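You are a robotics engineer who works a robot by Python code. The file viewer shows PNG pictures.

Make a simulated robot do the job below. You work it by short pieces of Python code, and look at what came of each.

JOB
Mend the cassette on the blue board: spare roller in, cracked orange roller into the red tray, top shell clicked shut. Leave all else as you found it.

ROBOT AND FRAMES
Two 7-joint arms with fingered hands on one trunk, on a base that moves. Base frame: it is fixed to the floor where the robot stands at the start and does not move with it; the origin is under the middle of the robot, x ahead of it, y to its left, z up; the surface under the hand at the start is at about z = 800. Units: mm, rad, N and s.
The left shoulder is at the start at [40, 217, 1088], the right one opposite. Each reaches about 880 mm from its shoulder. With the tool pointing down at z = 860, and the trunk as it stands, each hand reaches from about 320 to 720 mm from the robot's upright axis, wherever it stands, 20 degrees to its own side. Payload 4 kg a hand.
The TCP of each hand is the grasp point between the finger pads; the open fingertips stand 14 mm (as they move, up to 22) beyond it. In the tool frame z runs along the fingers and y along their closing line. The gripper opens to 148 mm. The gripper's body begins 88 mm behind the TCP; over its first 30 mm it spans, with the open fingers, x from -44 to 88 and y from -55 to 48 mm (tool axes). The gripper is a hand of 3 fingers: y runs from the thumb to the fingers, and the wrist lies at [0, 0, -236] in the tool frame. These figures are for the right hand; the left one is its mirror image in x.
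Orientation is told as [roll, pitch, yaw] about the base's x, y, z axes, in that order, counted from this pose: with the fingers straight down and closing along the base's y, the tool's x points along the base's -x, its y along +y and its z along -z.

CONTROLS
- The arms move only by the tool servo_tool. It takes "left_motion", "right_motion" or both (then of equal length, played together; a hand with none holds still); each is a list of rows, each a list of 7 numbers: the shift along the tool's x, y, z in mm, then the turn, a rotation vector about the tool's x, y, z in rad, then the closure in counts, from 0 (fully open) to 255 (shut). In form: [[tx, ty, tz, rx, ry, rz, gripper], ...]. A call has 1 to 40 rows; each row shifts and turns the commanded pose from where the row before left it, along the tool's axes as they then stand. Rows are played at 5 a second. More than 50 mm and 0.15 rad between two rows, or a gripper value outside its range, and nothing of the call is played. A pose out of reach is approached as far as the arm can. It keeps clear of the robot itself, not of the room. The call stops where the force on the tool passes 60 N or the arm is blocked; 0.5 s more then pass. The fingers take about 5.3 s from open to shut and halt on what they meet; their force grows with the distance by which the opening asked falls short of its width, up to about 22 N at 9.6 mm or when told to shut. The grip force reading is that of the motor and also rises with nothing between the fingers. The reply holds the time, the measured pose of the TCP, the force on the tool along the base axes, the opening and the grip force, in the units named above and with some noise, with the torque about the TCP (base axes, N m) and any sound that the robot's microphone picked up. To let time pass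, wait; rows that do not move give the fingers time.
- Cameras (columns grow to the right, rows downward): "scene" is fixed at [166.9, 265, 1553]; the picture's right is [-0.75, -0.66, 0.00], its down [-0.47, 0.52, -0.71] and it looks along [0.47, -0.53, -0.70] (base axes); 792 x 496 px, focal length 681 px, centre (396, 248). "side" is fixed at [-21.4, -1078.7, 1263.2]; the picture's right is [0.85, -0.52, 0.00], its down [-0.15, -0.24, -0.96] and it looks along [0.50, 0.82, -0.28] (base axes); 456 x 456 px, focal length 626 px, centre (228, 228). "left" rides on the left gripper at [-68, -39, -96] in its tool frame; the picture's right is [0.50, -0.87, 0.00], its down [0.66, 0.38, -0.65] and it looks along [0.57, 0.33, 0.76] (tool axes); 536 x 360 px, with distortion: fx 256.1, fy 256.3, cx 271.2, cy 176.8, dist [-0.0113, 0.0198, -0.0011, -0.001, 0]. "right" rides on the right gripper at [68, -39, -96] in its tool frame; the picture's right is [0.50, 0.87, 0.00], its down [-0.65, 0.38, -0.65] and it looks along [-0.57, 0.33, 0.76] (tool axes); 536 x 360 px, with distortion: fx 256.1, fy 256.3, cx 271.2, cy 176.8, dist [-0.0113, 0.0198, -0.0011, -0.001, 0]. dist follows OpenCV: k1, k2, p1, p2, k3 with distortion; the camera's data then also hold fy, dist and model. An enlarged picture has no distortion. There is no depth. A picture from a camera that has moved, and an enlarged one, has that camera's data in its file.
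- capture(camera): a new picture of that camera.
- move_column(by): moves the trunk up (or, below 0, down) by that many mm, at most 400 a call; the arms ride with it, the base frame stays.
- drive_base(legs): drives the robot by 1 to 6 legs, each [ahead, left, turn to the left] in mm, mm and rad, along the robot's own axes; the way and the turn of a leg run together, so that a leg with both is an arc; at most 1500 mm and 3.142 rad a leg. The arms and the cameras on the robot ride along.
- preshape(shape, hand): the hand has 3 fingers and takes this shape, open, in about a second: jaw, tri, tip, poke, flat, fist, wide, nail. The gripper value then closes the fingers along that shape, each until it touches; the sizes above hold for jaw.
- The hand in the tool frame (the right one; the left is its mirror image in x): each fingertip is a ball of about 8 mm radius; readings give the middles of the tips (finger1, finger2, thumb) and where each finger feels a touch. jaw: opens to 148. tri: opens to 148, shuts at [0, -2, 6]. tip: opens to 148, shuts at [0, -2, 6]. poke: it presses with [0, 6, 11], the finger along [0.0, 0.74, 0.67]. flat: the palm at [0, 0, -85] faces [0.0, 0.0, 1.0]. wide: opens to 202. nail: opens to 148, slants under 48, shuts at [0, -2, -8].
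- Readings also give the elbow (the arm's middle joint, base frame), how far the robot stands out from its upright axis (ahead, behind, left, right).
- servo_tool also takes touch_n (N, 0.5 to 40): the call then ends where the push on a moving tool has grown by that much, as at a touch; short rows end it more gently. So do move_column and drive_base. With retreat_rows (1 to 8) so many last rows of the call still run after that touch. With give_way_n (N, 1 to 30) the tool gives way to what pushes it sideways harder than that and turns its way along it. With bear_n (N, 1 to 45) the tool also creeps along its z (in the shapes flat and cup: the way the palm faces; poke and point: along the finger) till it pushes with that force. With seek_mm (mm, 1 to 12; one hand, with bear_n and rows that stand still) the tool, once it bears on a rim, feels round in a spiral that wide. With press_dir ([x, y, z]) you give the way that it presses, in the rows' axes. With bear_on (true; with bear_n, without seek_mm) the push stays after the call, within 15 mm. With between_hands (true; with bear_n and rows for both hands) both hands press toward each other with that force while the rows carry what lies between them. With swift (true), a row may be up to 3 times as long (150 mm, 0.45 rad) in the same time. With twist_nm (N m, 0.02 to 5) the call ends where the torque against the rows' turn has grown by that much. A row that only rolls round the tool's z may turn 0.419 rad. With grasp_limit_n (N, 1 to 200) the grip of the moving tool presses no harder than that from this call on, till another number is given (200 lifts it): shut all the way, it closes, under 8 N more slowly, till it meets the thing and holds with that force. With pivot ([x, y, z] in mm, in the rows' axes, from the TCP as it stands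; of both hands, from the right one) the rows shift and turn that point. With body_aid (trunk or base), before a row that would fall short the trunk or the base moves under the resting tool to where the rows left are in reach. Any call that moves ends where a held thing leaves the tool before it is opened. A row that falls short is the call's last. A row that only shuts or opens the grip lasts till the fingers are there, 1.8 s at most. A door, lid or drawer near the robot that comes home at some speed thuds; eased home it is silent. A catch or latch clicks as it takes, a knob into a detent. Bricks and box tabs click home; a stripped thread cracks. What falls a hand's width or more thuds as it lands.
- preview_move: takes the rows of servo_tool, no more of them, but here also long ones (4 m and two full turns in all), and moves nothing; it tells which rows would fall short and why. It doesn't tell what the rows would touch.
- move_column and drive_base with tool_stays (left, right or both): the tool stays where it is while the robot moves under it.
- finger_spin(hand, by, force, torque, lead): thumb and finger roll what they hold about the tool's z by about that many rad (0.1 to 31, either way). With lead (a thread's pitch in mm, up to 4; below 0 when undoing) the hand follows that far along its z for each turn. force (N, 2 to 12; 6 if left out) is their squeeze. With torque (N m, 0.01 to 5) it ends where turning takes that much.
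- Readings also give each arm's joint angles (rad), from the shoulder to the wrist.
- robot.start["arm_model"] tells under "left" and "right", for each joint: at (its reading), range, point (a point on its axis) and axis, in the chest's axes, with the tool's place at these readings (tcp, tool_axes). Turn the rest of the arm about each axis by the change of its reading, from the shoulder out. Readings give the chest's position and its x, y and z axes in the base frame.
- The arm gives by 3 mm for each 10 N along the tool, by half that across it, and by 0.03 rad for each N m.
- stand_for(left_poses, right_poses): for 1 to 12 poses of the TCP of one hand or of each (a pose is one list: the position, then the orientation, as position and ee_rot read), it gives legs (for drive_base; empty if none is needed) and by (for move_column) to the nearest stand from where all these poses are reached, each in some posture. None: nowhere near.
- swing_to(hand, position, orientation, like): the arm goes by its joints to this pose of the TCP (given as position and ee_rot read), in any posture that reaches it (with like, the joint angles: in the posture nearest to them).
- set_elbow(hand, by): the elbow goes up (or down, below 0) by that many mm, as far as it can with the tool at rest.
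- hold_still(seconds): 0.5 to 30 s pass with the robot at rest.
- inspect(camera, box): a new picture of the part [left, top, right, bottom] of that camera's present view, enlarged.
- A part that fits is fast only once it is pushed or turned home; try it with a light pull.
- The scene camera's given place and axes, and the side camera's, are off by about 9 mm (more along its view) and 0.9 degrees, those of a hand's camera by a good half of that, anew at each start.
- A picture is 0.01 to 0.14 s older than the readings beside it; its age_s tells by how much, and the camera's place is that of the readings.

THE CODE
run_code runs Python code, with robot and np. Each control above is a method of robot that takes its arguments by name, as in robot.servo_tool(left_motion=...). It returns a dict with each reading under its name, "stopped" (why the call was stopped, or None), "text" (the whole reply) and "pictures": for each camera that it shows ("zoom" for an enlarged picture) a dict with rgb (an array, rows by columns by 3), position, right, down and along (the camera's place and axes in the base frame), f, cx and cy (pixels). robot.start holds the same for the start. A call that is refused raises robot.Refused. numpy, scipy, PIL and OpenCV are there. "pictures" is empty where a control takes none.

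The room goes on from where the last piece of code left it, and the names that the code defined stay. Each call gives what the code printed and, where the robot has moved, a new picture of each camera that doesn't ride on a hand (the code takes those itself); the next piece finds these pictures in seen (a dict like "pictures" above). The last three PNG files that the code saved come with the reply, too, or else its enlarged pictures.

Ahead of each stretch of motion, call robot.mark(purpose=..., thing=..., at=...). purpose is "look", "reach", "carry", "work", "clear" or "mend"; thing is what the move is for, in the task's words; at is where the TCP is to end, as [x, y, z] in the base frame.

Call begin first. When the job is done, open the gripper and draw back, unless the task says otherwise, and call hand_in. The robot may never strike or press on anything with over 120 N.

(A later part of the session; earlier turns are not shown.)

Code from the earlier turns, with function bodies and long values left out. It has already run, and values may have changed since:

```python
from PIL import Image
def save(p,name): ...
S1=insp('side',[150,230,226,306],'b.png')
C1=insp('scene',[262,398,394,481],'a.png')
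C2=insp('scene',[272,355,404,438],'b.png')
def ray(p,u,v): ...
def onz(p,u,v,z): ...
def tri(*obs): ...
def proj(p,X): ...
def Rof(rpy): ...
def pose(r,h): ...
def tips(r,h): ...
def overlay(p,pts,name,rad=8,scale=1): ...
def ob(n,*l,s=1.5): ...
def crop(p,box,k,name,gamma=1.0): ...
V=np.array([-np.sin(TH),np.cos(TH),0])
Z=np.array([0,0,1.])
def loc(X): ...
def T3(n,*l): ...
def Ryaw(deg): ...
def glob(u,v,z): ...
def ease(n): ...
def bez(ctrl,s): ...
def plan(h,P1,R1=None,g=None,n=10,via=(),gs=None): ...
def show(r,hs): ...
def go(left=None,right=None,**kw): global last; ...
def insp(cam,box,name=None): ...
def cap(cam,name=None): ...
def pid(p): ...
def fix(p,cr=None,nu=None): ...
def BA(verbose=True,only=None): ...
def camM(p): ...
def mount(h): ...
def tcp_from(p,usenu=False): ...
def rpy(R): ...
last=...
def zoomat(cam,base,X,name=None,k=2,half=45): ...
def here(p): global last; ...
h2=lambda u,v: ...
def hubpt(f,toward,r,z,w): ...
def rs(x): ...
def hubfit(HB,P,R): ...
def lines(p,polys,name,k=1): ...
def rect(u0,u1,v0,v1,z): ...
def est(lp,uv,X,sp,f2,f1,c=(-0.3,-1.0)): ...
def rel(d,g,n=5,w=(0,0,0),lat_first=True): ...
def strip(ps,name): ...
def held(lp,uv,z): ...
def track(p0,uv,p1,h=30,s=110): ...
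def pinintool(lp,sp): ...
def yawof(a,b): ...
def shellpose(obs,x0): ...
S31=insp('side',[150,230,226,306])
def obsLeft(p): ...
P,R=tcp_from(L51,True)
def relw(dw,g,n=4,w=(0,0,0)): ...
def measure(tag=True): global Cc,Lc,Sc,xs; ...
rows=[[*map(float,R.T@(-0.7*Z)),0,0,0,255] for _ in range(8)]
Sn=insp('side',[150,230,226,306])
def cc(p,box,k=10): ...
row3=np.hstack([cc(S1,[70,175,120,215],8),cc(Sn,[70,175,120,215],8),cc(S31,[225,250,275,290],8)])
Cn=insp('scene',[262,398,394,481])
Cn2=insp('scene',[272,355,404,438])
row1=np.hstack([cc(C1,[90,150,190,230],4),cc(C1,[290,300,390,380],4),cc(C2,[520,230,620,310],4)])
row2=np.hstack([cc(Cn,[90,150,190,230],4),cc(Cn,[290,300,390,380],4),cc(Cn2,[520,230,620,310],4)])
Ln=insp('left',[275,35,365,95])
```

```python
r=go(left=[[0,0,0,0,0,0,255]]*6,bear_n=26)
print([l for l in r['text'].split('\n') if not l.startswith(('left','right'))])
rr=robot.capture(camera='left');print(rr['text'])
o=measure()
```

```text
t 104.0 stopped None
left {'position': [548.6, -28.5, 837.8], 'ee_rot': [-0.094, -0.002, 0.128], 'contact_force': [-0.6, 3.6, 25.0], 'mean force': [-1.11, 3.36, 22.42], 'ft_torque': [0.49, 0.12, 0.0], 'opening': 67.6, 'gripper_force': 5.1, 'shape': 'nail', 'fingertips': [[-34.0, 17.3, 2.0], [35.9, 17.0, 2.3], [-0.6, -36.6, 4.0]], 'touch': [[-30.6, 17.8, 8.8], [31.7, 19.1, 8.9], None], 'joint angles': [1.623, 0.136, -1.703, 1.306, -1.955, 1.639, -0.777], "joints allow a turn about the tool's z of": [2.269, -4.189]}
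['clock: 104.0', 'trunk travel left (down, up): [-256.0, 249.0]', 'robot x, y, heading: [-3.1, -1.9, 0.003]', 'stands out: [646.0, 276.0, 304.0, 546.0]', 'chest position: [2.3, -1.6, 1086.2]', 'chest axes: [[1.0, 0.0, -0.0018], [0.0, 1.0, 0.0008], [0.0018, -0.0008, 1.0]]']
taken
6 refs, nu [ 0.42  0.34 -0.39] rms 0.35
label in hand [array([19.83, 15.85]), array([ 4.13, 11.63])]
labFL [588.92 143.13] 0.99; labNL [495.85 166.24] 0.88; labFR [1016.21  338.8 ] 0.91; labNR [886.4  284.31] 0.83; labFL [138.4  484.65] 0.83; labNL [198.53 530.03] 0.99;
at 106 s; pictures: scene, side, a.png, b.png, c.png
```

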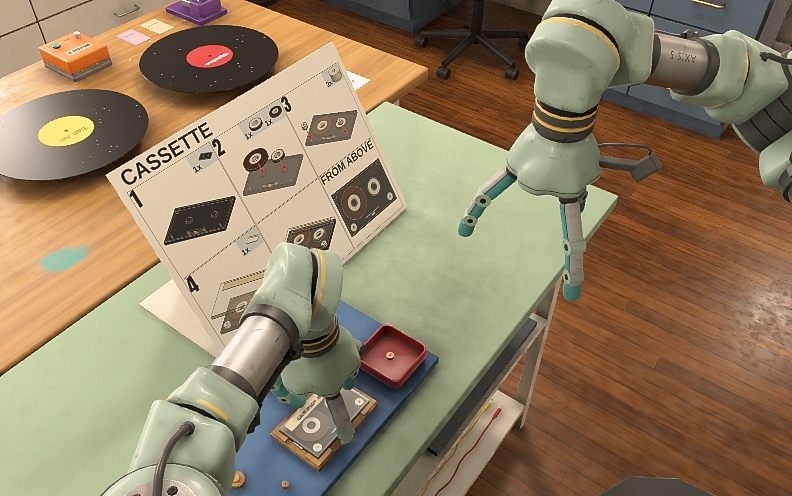

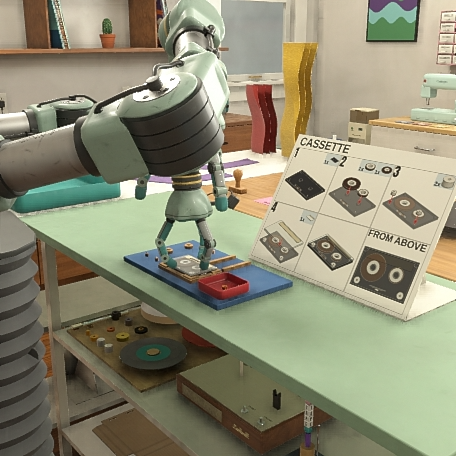

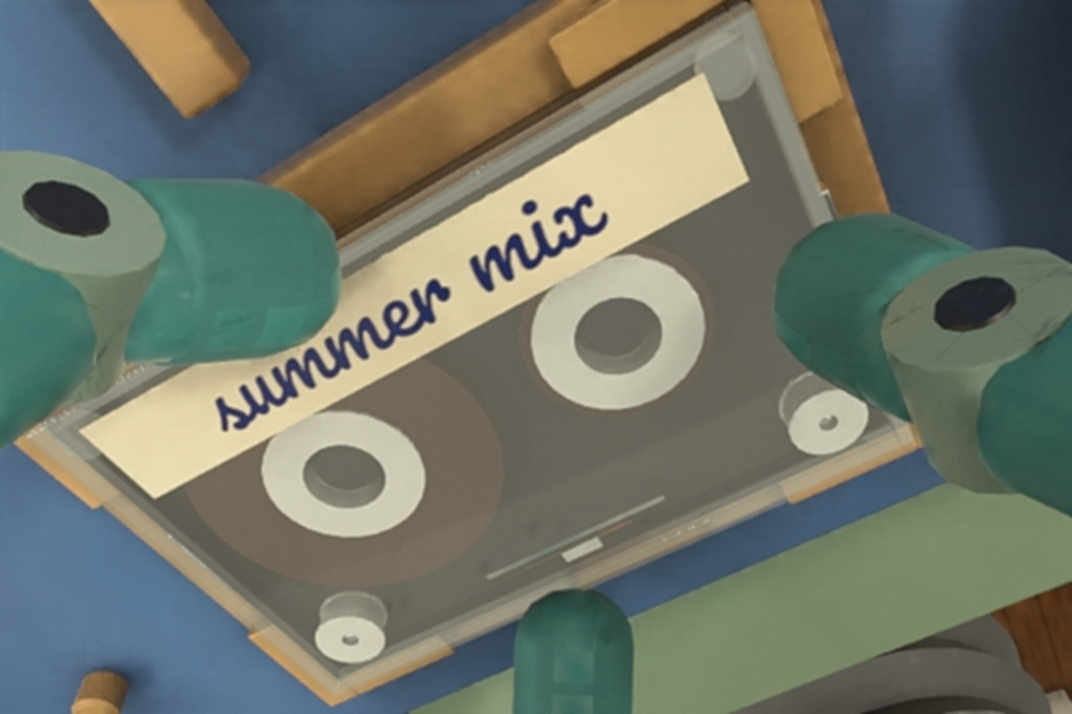

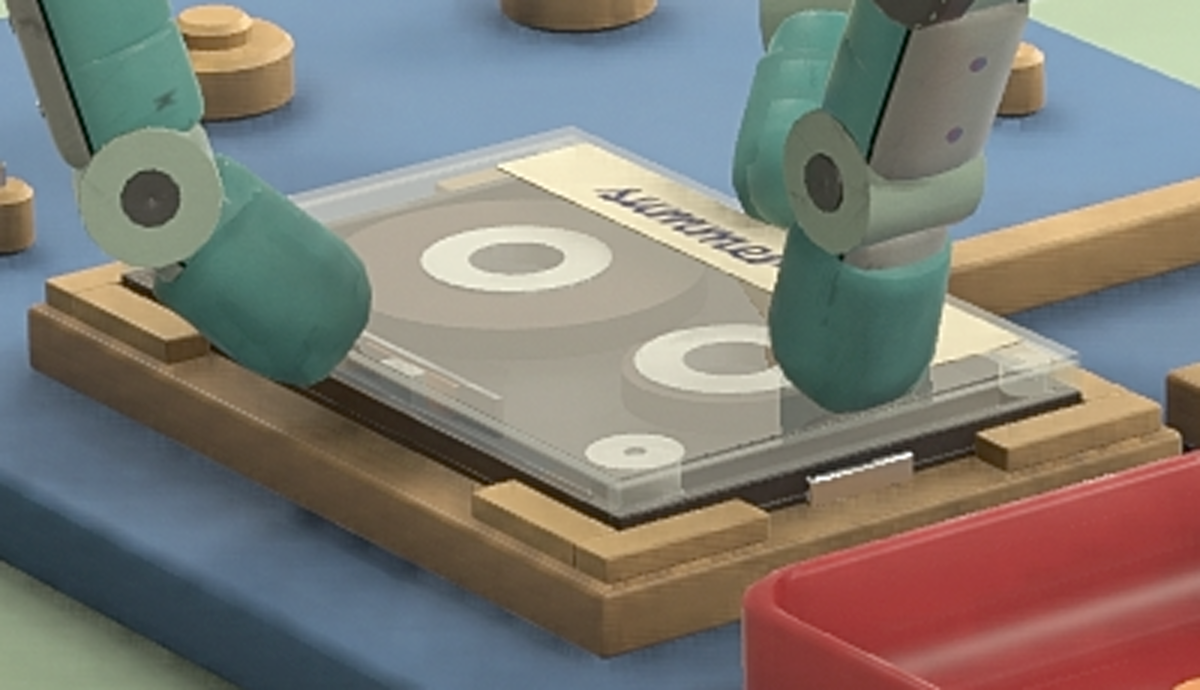

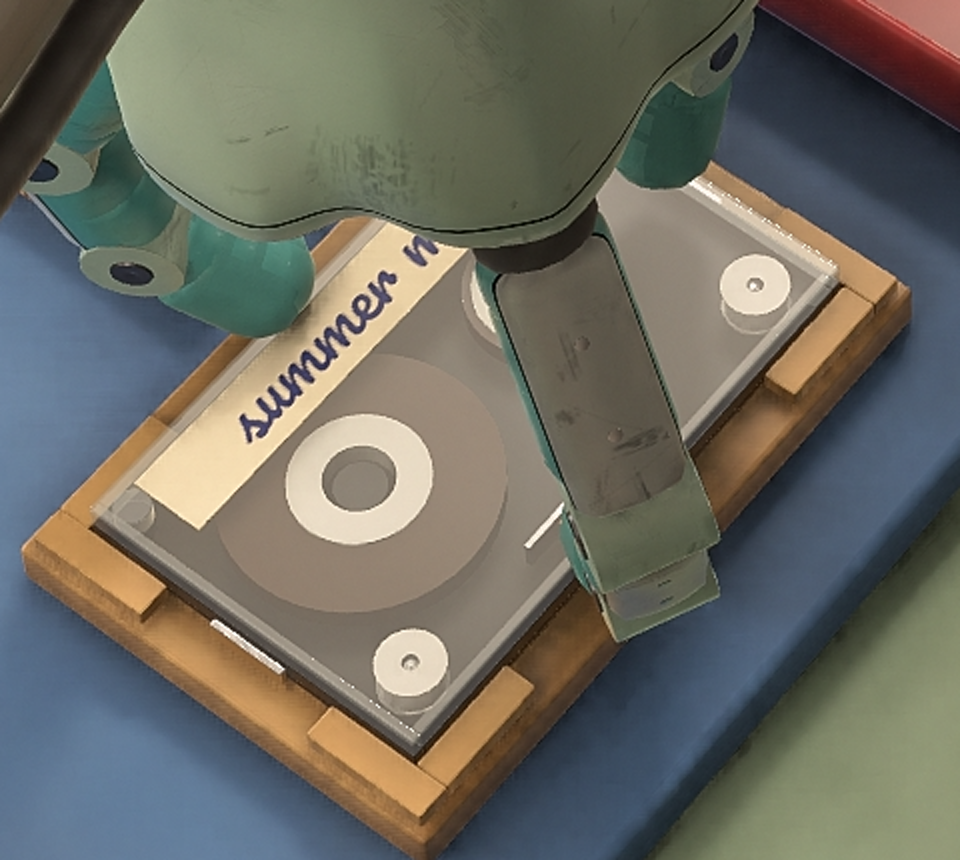

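```python
r=go(left=[[0,0,-d,0,0,0,255] for d in(2,3,4,3,2)]+[[0,0,0,0,0,0,255]]*2)
```

```text
t 109.0 stopped None
left {'position': [547.8, -28.9, 841.5], 'ee_rot': [-0.101, 0.0, 0.124], 'contact_force': [0.1, -1.3, 4.1], 'mean force': [-0.92, -0.75, 4.49], 'ft_torque': [0.07, -0.01, 0.03], 'opening': 68.6, 'gripper_force': 5.2, 'shape': 'nail', 'fingertips': [[-34.1, 16.7, 3.9], [34.7, 16.7, 3.0], [-0.6, -36.6, 4.0]], 'touch': [[-31.2, 17.9, 10.0], [31.8, 18.9, 11.3], None], 'joint angles': [1.628, 0.147, -1.7, 1.323, -1.95, 1.637, -0.771], "joints allow a turn about the tool's z of": [2.269, -4.189]}
at 109 s; pictures: scene, side
```

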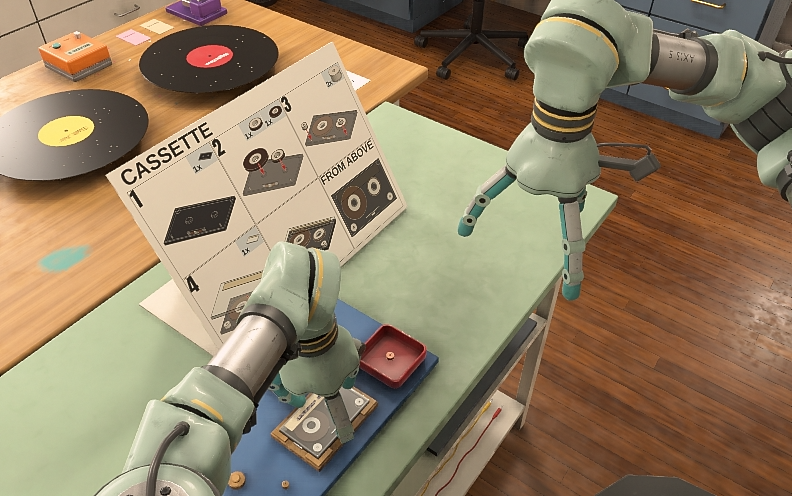

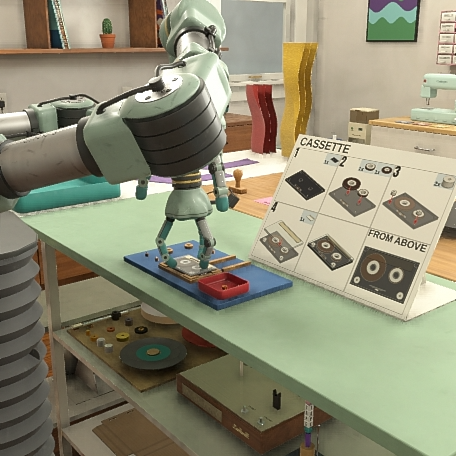

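```python
r=go(left=[[*map(float,R.T@(d*Z)),0,0,0,255] for d in(1.5,1.5,1.2,0.8,0.5)]+[[0,0,0,0,0,0,255]]*4)
o=measure()
```

```text
t 113.0 stopped None
left {'position': [547.0, -26.8, 841.2], 'ee_rot': [-0.106, 0.002, 0.124], 'contact_force': [0.1, -1.6, -4.5], 'mean force': [-0.12, -1.41, -4.11], 'ft_torque': [-0.1, -0.02, -0.01], 'opening': 68.9, 'gripper_force': 4.8, 'shape': 'nail', 'fingertips': [[-34.7, 17.5, 4.8], [35.5, 17.3, 3.8], [-0.6, -36.6, 4.0]], 'touch': [[-31.9, 20.1, 12.6], [32.4, 20.6, 13.2], None], 'joint angles': [1.632, 0.152, -1.695, 1.335, -1.948, 1.635, -0.764], "joints allow a turn about the tool's z of": [2.269, -4.189]}
6 refs, nu [-0.6   0.91 -0.15] rms 0.58
label in hand [array([10.16, -7.63]), array([10.31, -9.97])]
labFL [599.66 146.16] 0.98; labNL [497.95 165.19] 0.9; labFR [1018.06  340.98] 0.92; labNR [932.72 367.59] 0.95; labFL [138.4  483.72] 0.81; labNL [198.3  528.92] 0.99;
at 114 s; pictures: scene, side, a.png, b.png, c.png
```

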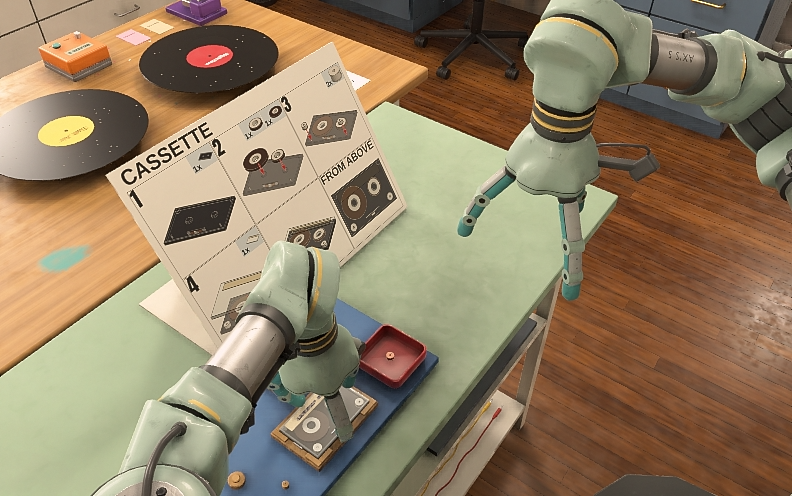

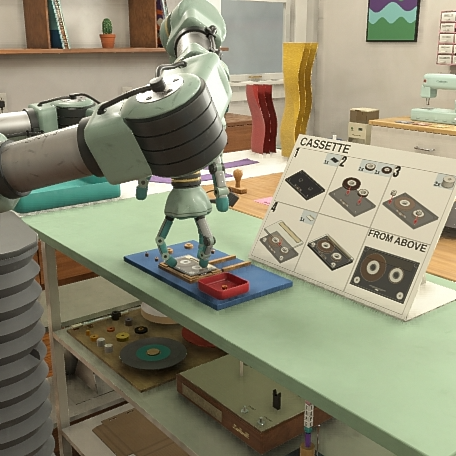

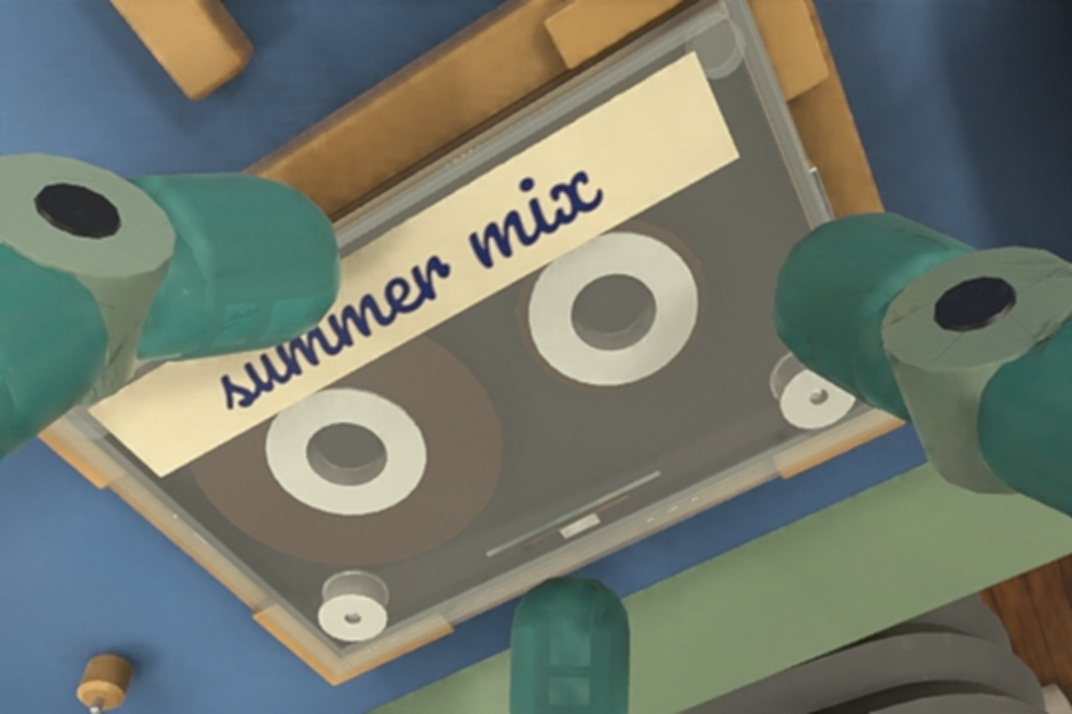

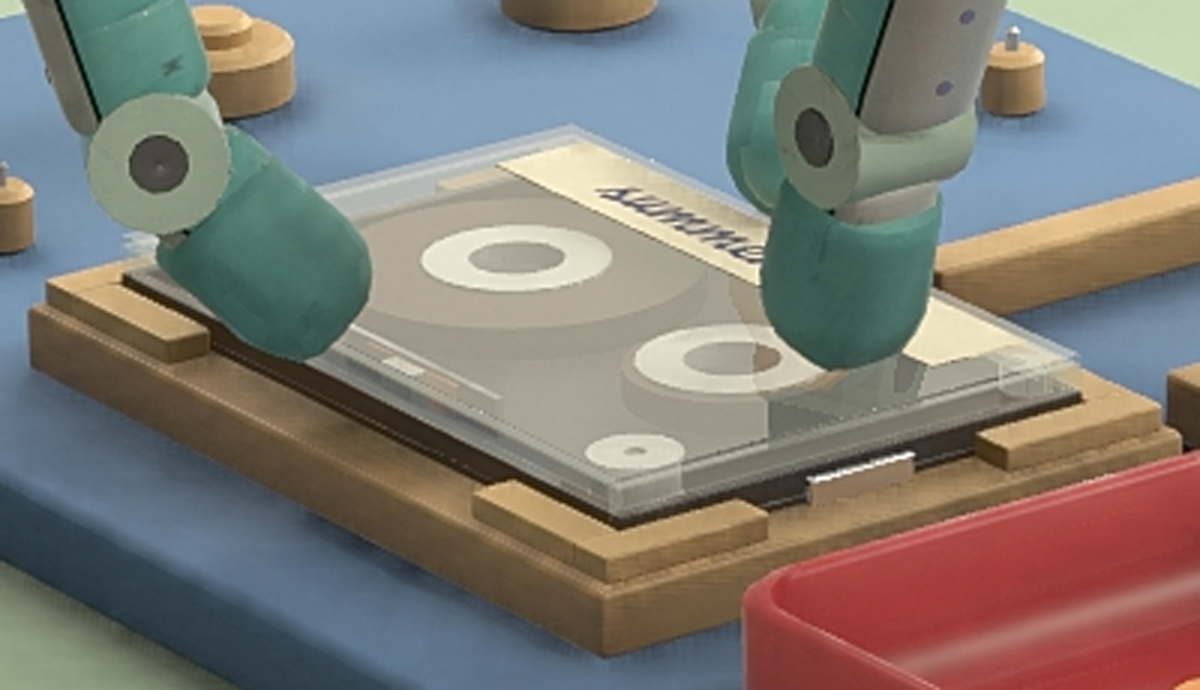

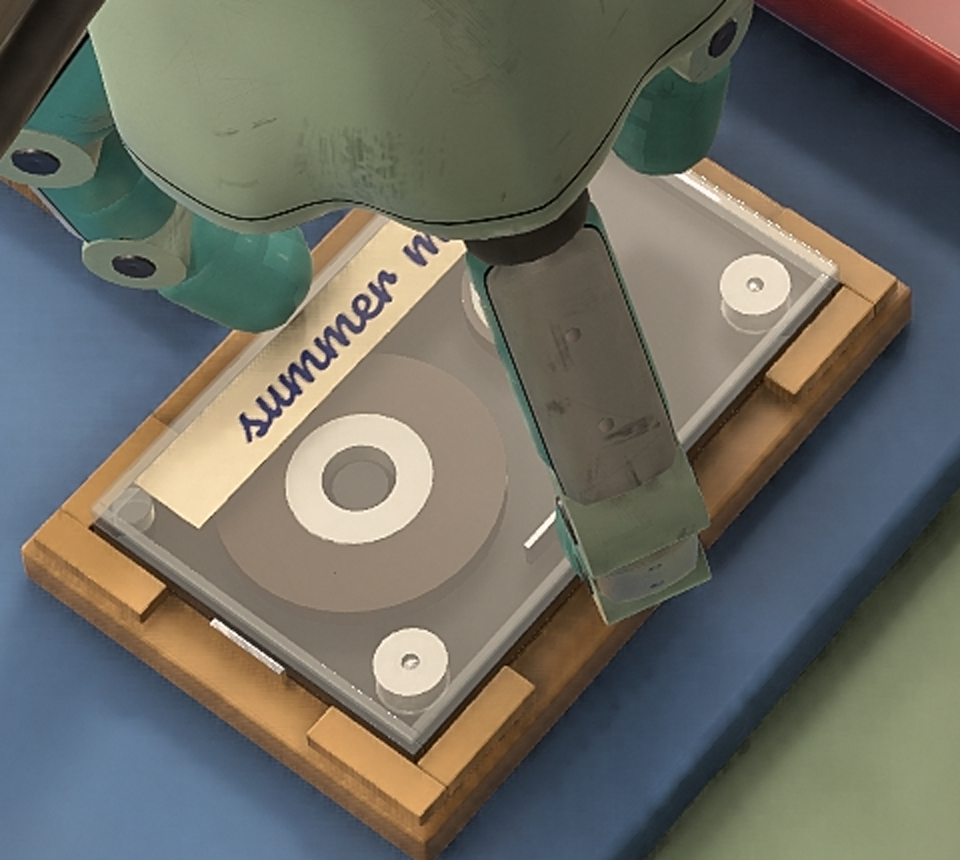

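```python
r=go(left=[[*map(float,R.T@(-0.9*Z)),0,0,0,255]]+[[0,0,0,0,0,0,255]]*2)
if r['left_mean force'][2]<-1.2:
    r=go(left=[[*map(float,R.T@(-d*Z-0.15*V)),0,0,0,255] for d in(1.2,1.5,1.0)]+[[0,0,0,0,0,0,255]]*2)
o=measure()
```

```text
t 117.1 stopped None
left {'position': [547.1, -26.6, 841.2], 'ee_rot': [-0.106, 0.002, 0.124], 'contact_force': [0.1, -1.1, -2.0], 'mean force': [0.16, -1.55, -3.42], 'ft_torque': [-0.05, -0.05, 0.02], 'opening': 68.9, 'gripper_force': 4.6, 'shape': 'nail', 'fingertips': [[-34.7, 17.5, 4.8], [35.5, 17.3, 3.8], [-0.6, -36.6, 4.0]], 'touch': [[-32.6, 20.3, 12.9], [31.9, 19.9, 12.3], None], 'joint angles': [1.632, 0.152, -1.696, 1.333, -1.948, 1.635, -0.766], "joints allow a turn about the tool's z of": [2.269, -4.189]}
t 118.3 stopped None
left {'position': [548.8, -28.5, 842.8], 'ee_rot': [-0.101, 0.004, 0.127], 'contact_force': [-0.7, 0.6, 4.8], 'mean force': [-0.96, 0.16, 4.9], 'ft_torque': [0.06, 0.05, 0.01], 'opening': 68.7, 'gripper_force': 4.8, 'shape': 'nail', 'fingertips': [[-33.6, 16.9, 3.5], [35.2, 18.6, 4.6], [-0.6, -36.6, 4.0]], 'touch': [[-30.6, 19.5, 11.9], [32.0, 20.6, 13.0], None], 'joint angles': [1.63, 0.145, -1.7, 1.319, -1.946, 1.639, -0.773], "joints allow a turn about the tool's z of": [2.269, -4.189]}
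6 refs, nu [-0.03  0.93  0.26] rms 0.34
label in hand [array([14.78,  3.43]), array([11.42, -2.13])]
labFL [604.15 148.74] 0.98; labNL [496.97 166.  ] 0.83; labFR [1016.02  339.14] 0.93; labNR [933.78 367.83] 0.97; labFL [138.12 484.12] 0.82; labNL [198.33 529.62] 0.98;
at 120 s; pictures: scene, side, a.png, b.png, c.png
```

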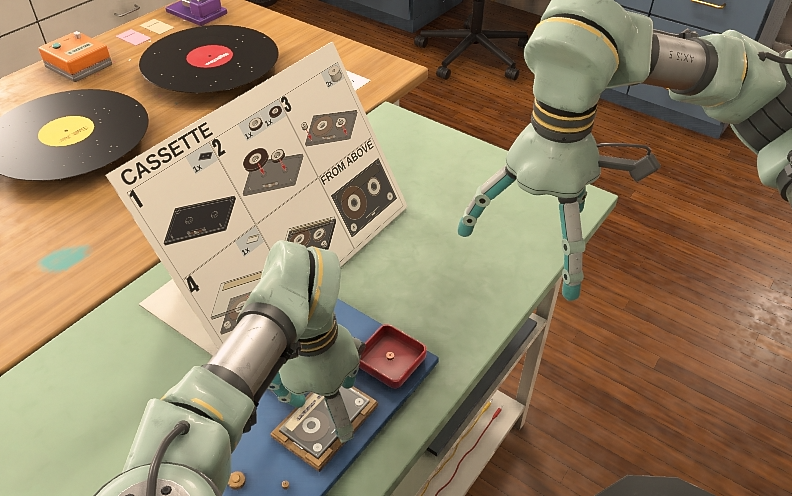

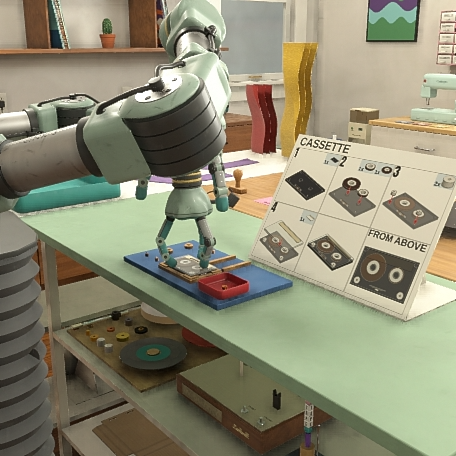

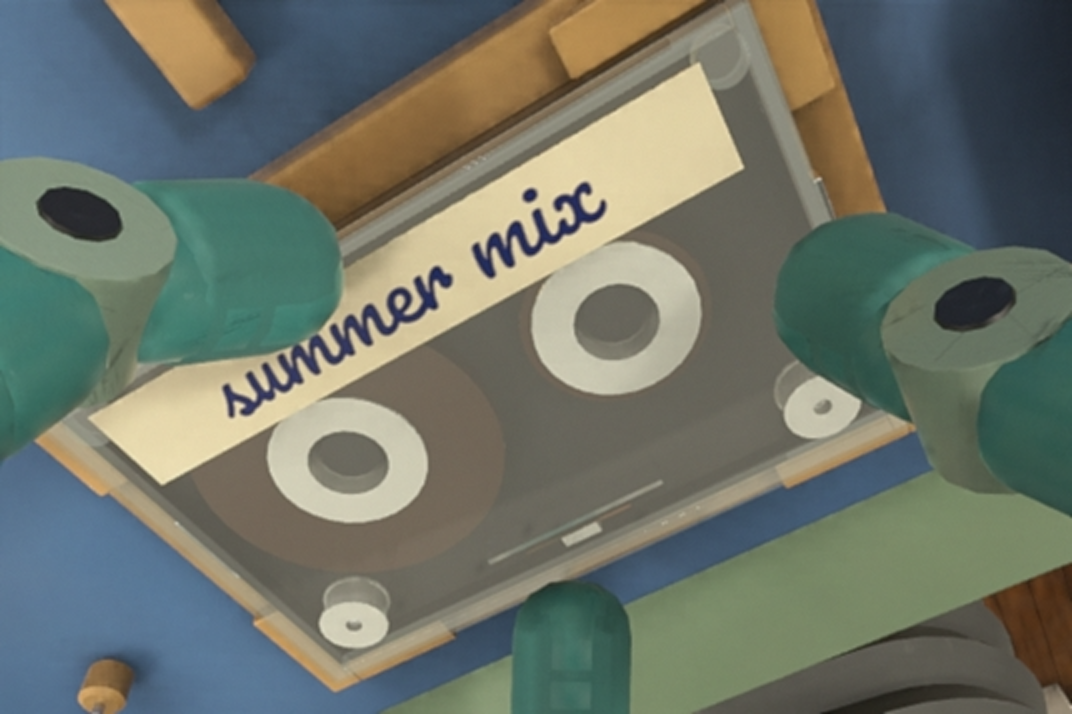

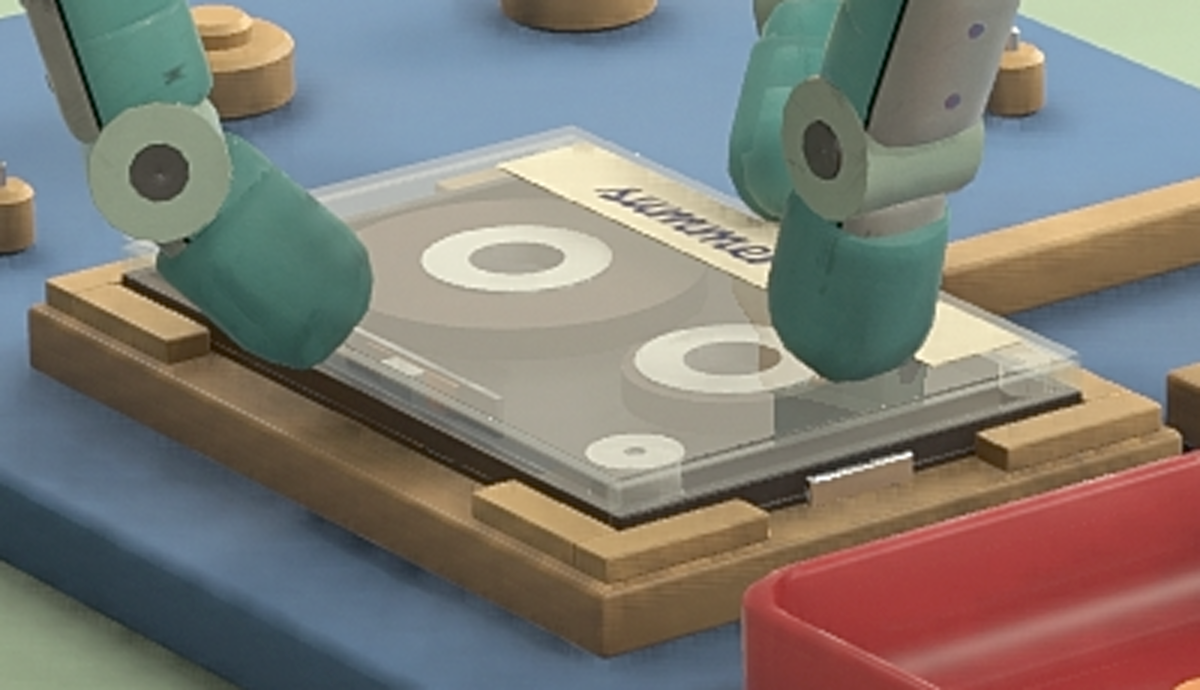

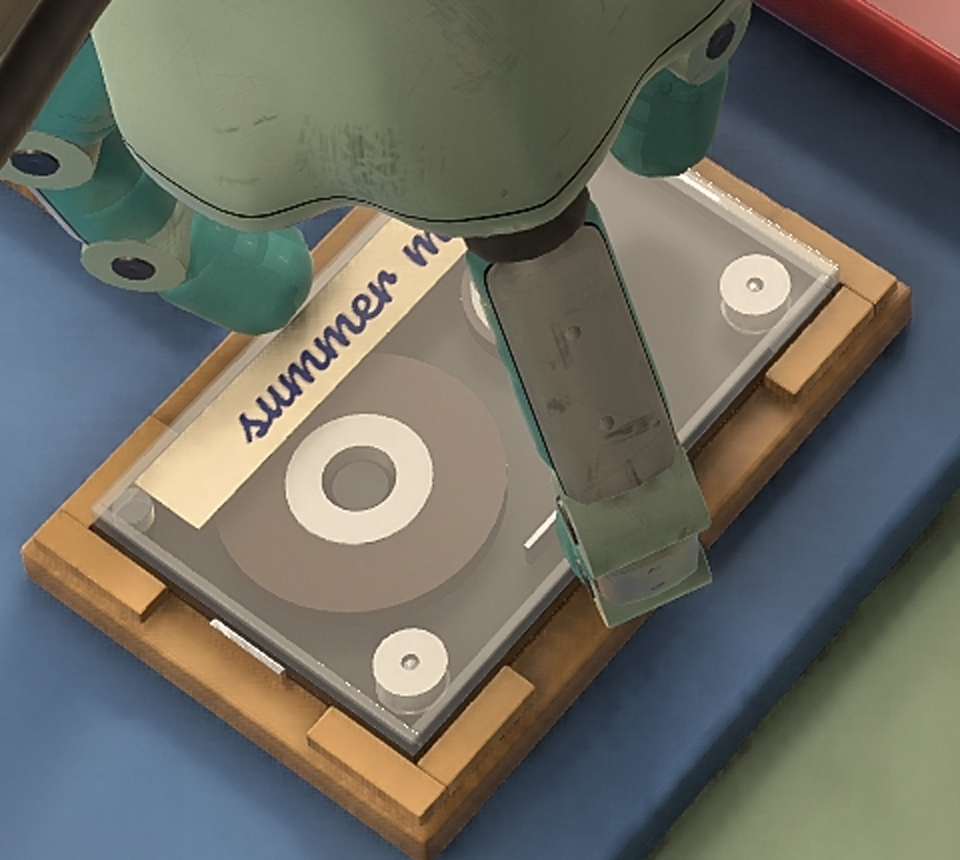

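```python
robot.mark(purpose='clear',thing='top shell',at=[520,120,975])
r=go(left=[[0,0,-1.2,0,0,0,126],[0,0,0,0,0,0,106]])
print([l for l in r['text'].split('\n') if 'heard' in l])
if r['left_opening']>80 and 'left_touch' not in r:
    P,R=pose(last,'left');tgt=np.array([520,120,975.])
    rows=plan('left',tgt,Ryaw(3),0,n=14,via=[P+[0,0,70],P+[0,10,120]],gs=[106,106]+list(np.linspace(106,0,12)[1:])+[0])
    r=go(left=rows)
E1=insp('scene',[255,315,440,480],'a.png')
E2=insp('side',[150,230,226,306]);_=crop(E2,[40,135,440,335],3,'b.png',0.8)
E3=insp('right',[312,155,402,215]);_=crop(E3,[0,0,536,357],2,'c.png',0.8)
```

```text
t 121.0 stopped None
left {'position': [548.7, -28.3, 841.0], 'ee_rot': [-0.103, 0.003, 0.125], 'contact_force': [0.3, -0.1, -0.2], 'ft_torque': [0.0, -0.01, 0.02], 'opening': 86.9, 'gripper_force': 0.0, 'shape': 'nail', 'fingertips': [[-45.2, 24.8, 5.2], [45.0, 26.4, 6.0], [0.1, -50.6, 6.5]], 'joint angles': [1.628, 0.147, -1.698, 1.323, -1.948, 1.635, -0.77], "joints allow a turn about the tool's z of": [2.269, -4.189]}
[]
t 124.2 stopped None
left {'position': [519.2, 120.4, 975.3], 'ee_rot': [-0.011, 0.001, 0.049], 'contact_force': [0.7, 0.6, -0.5], 'ft_torque': [-0.02, -0.01, 0.0], 'opening': 147.7, 'gripper_force': 0.1, 'shape': 'nail', 'fingertips': [[-71.3, 40.6, 5.2], [70.8, 40.9, 6.1], [-0.5, -81.4, 5.7]], 'joint angles': [1.95, 0.466, -1.759, 1.576, -1.833, 1.881, -1.047], "joints allow a turn about the tool's z of": [1.92, -4.538]}
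at 124 s; pictures: scene, side, a.png, b.png, c.png
```

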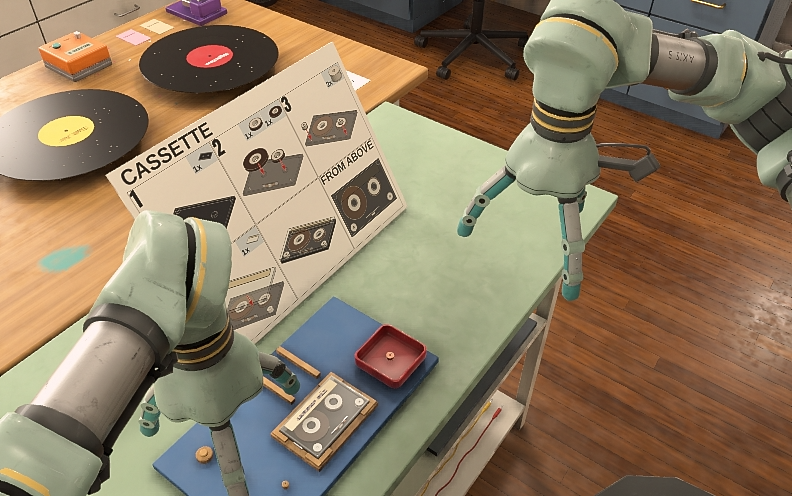

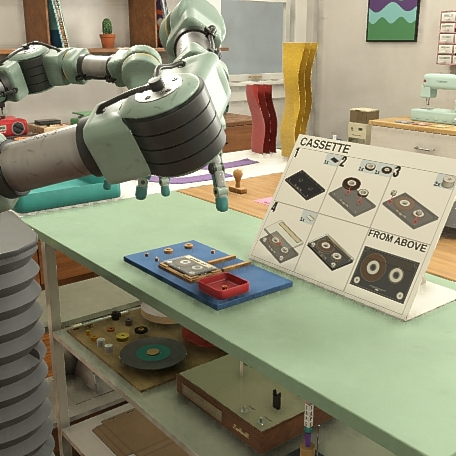

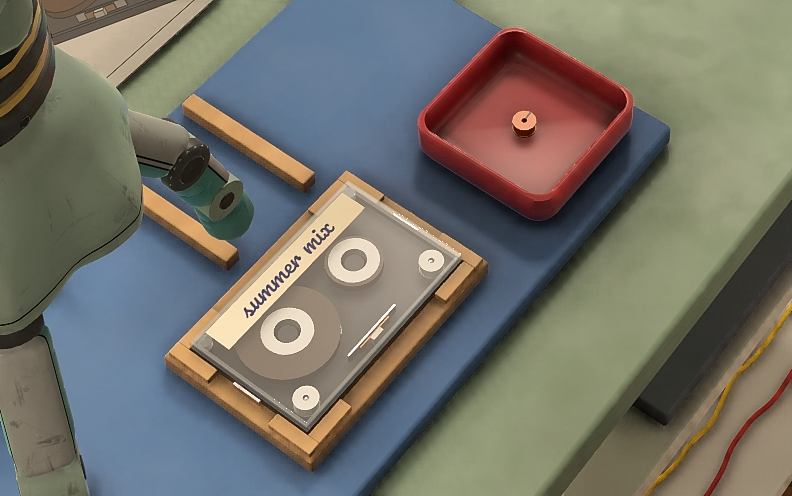

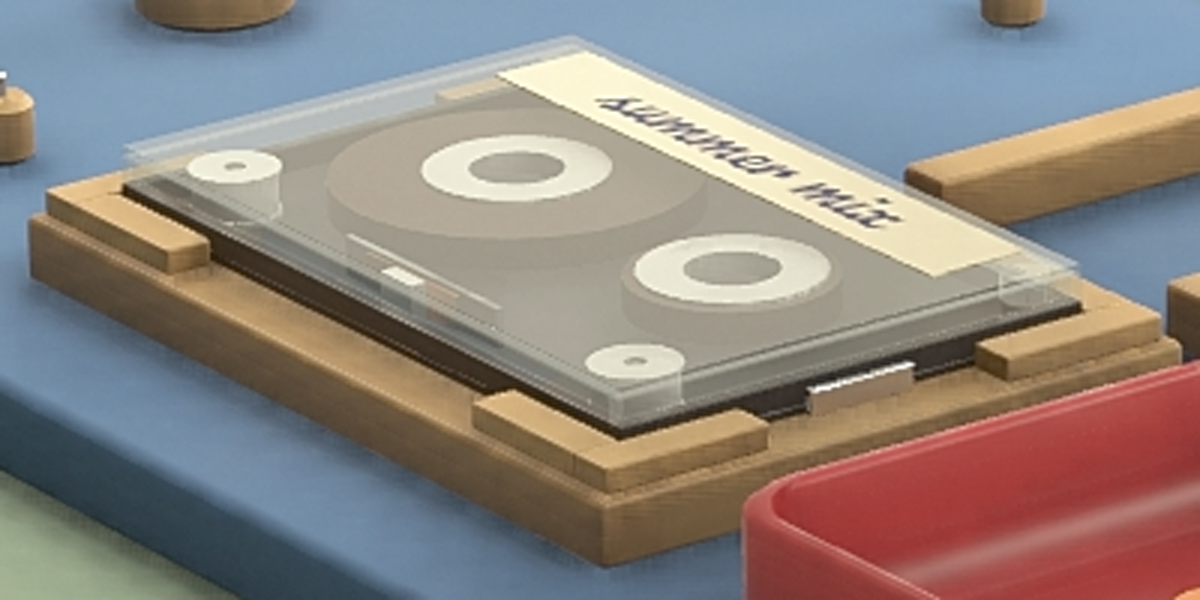

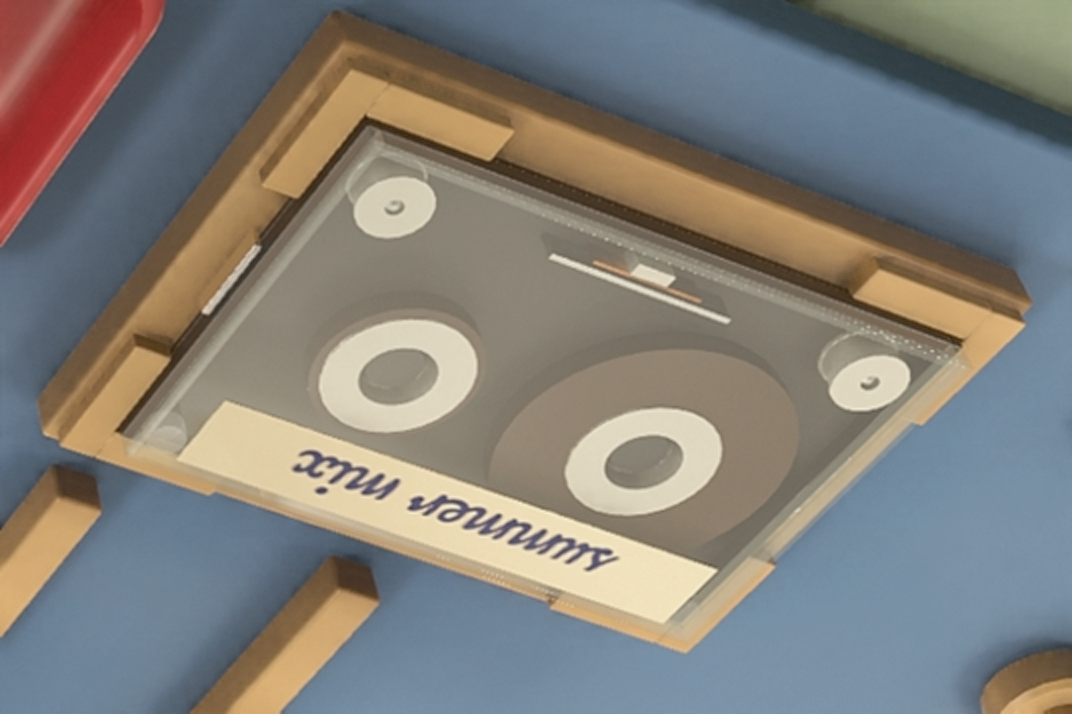

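Request:
hand_in()

```text
Handed in.
```

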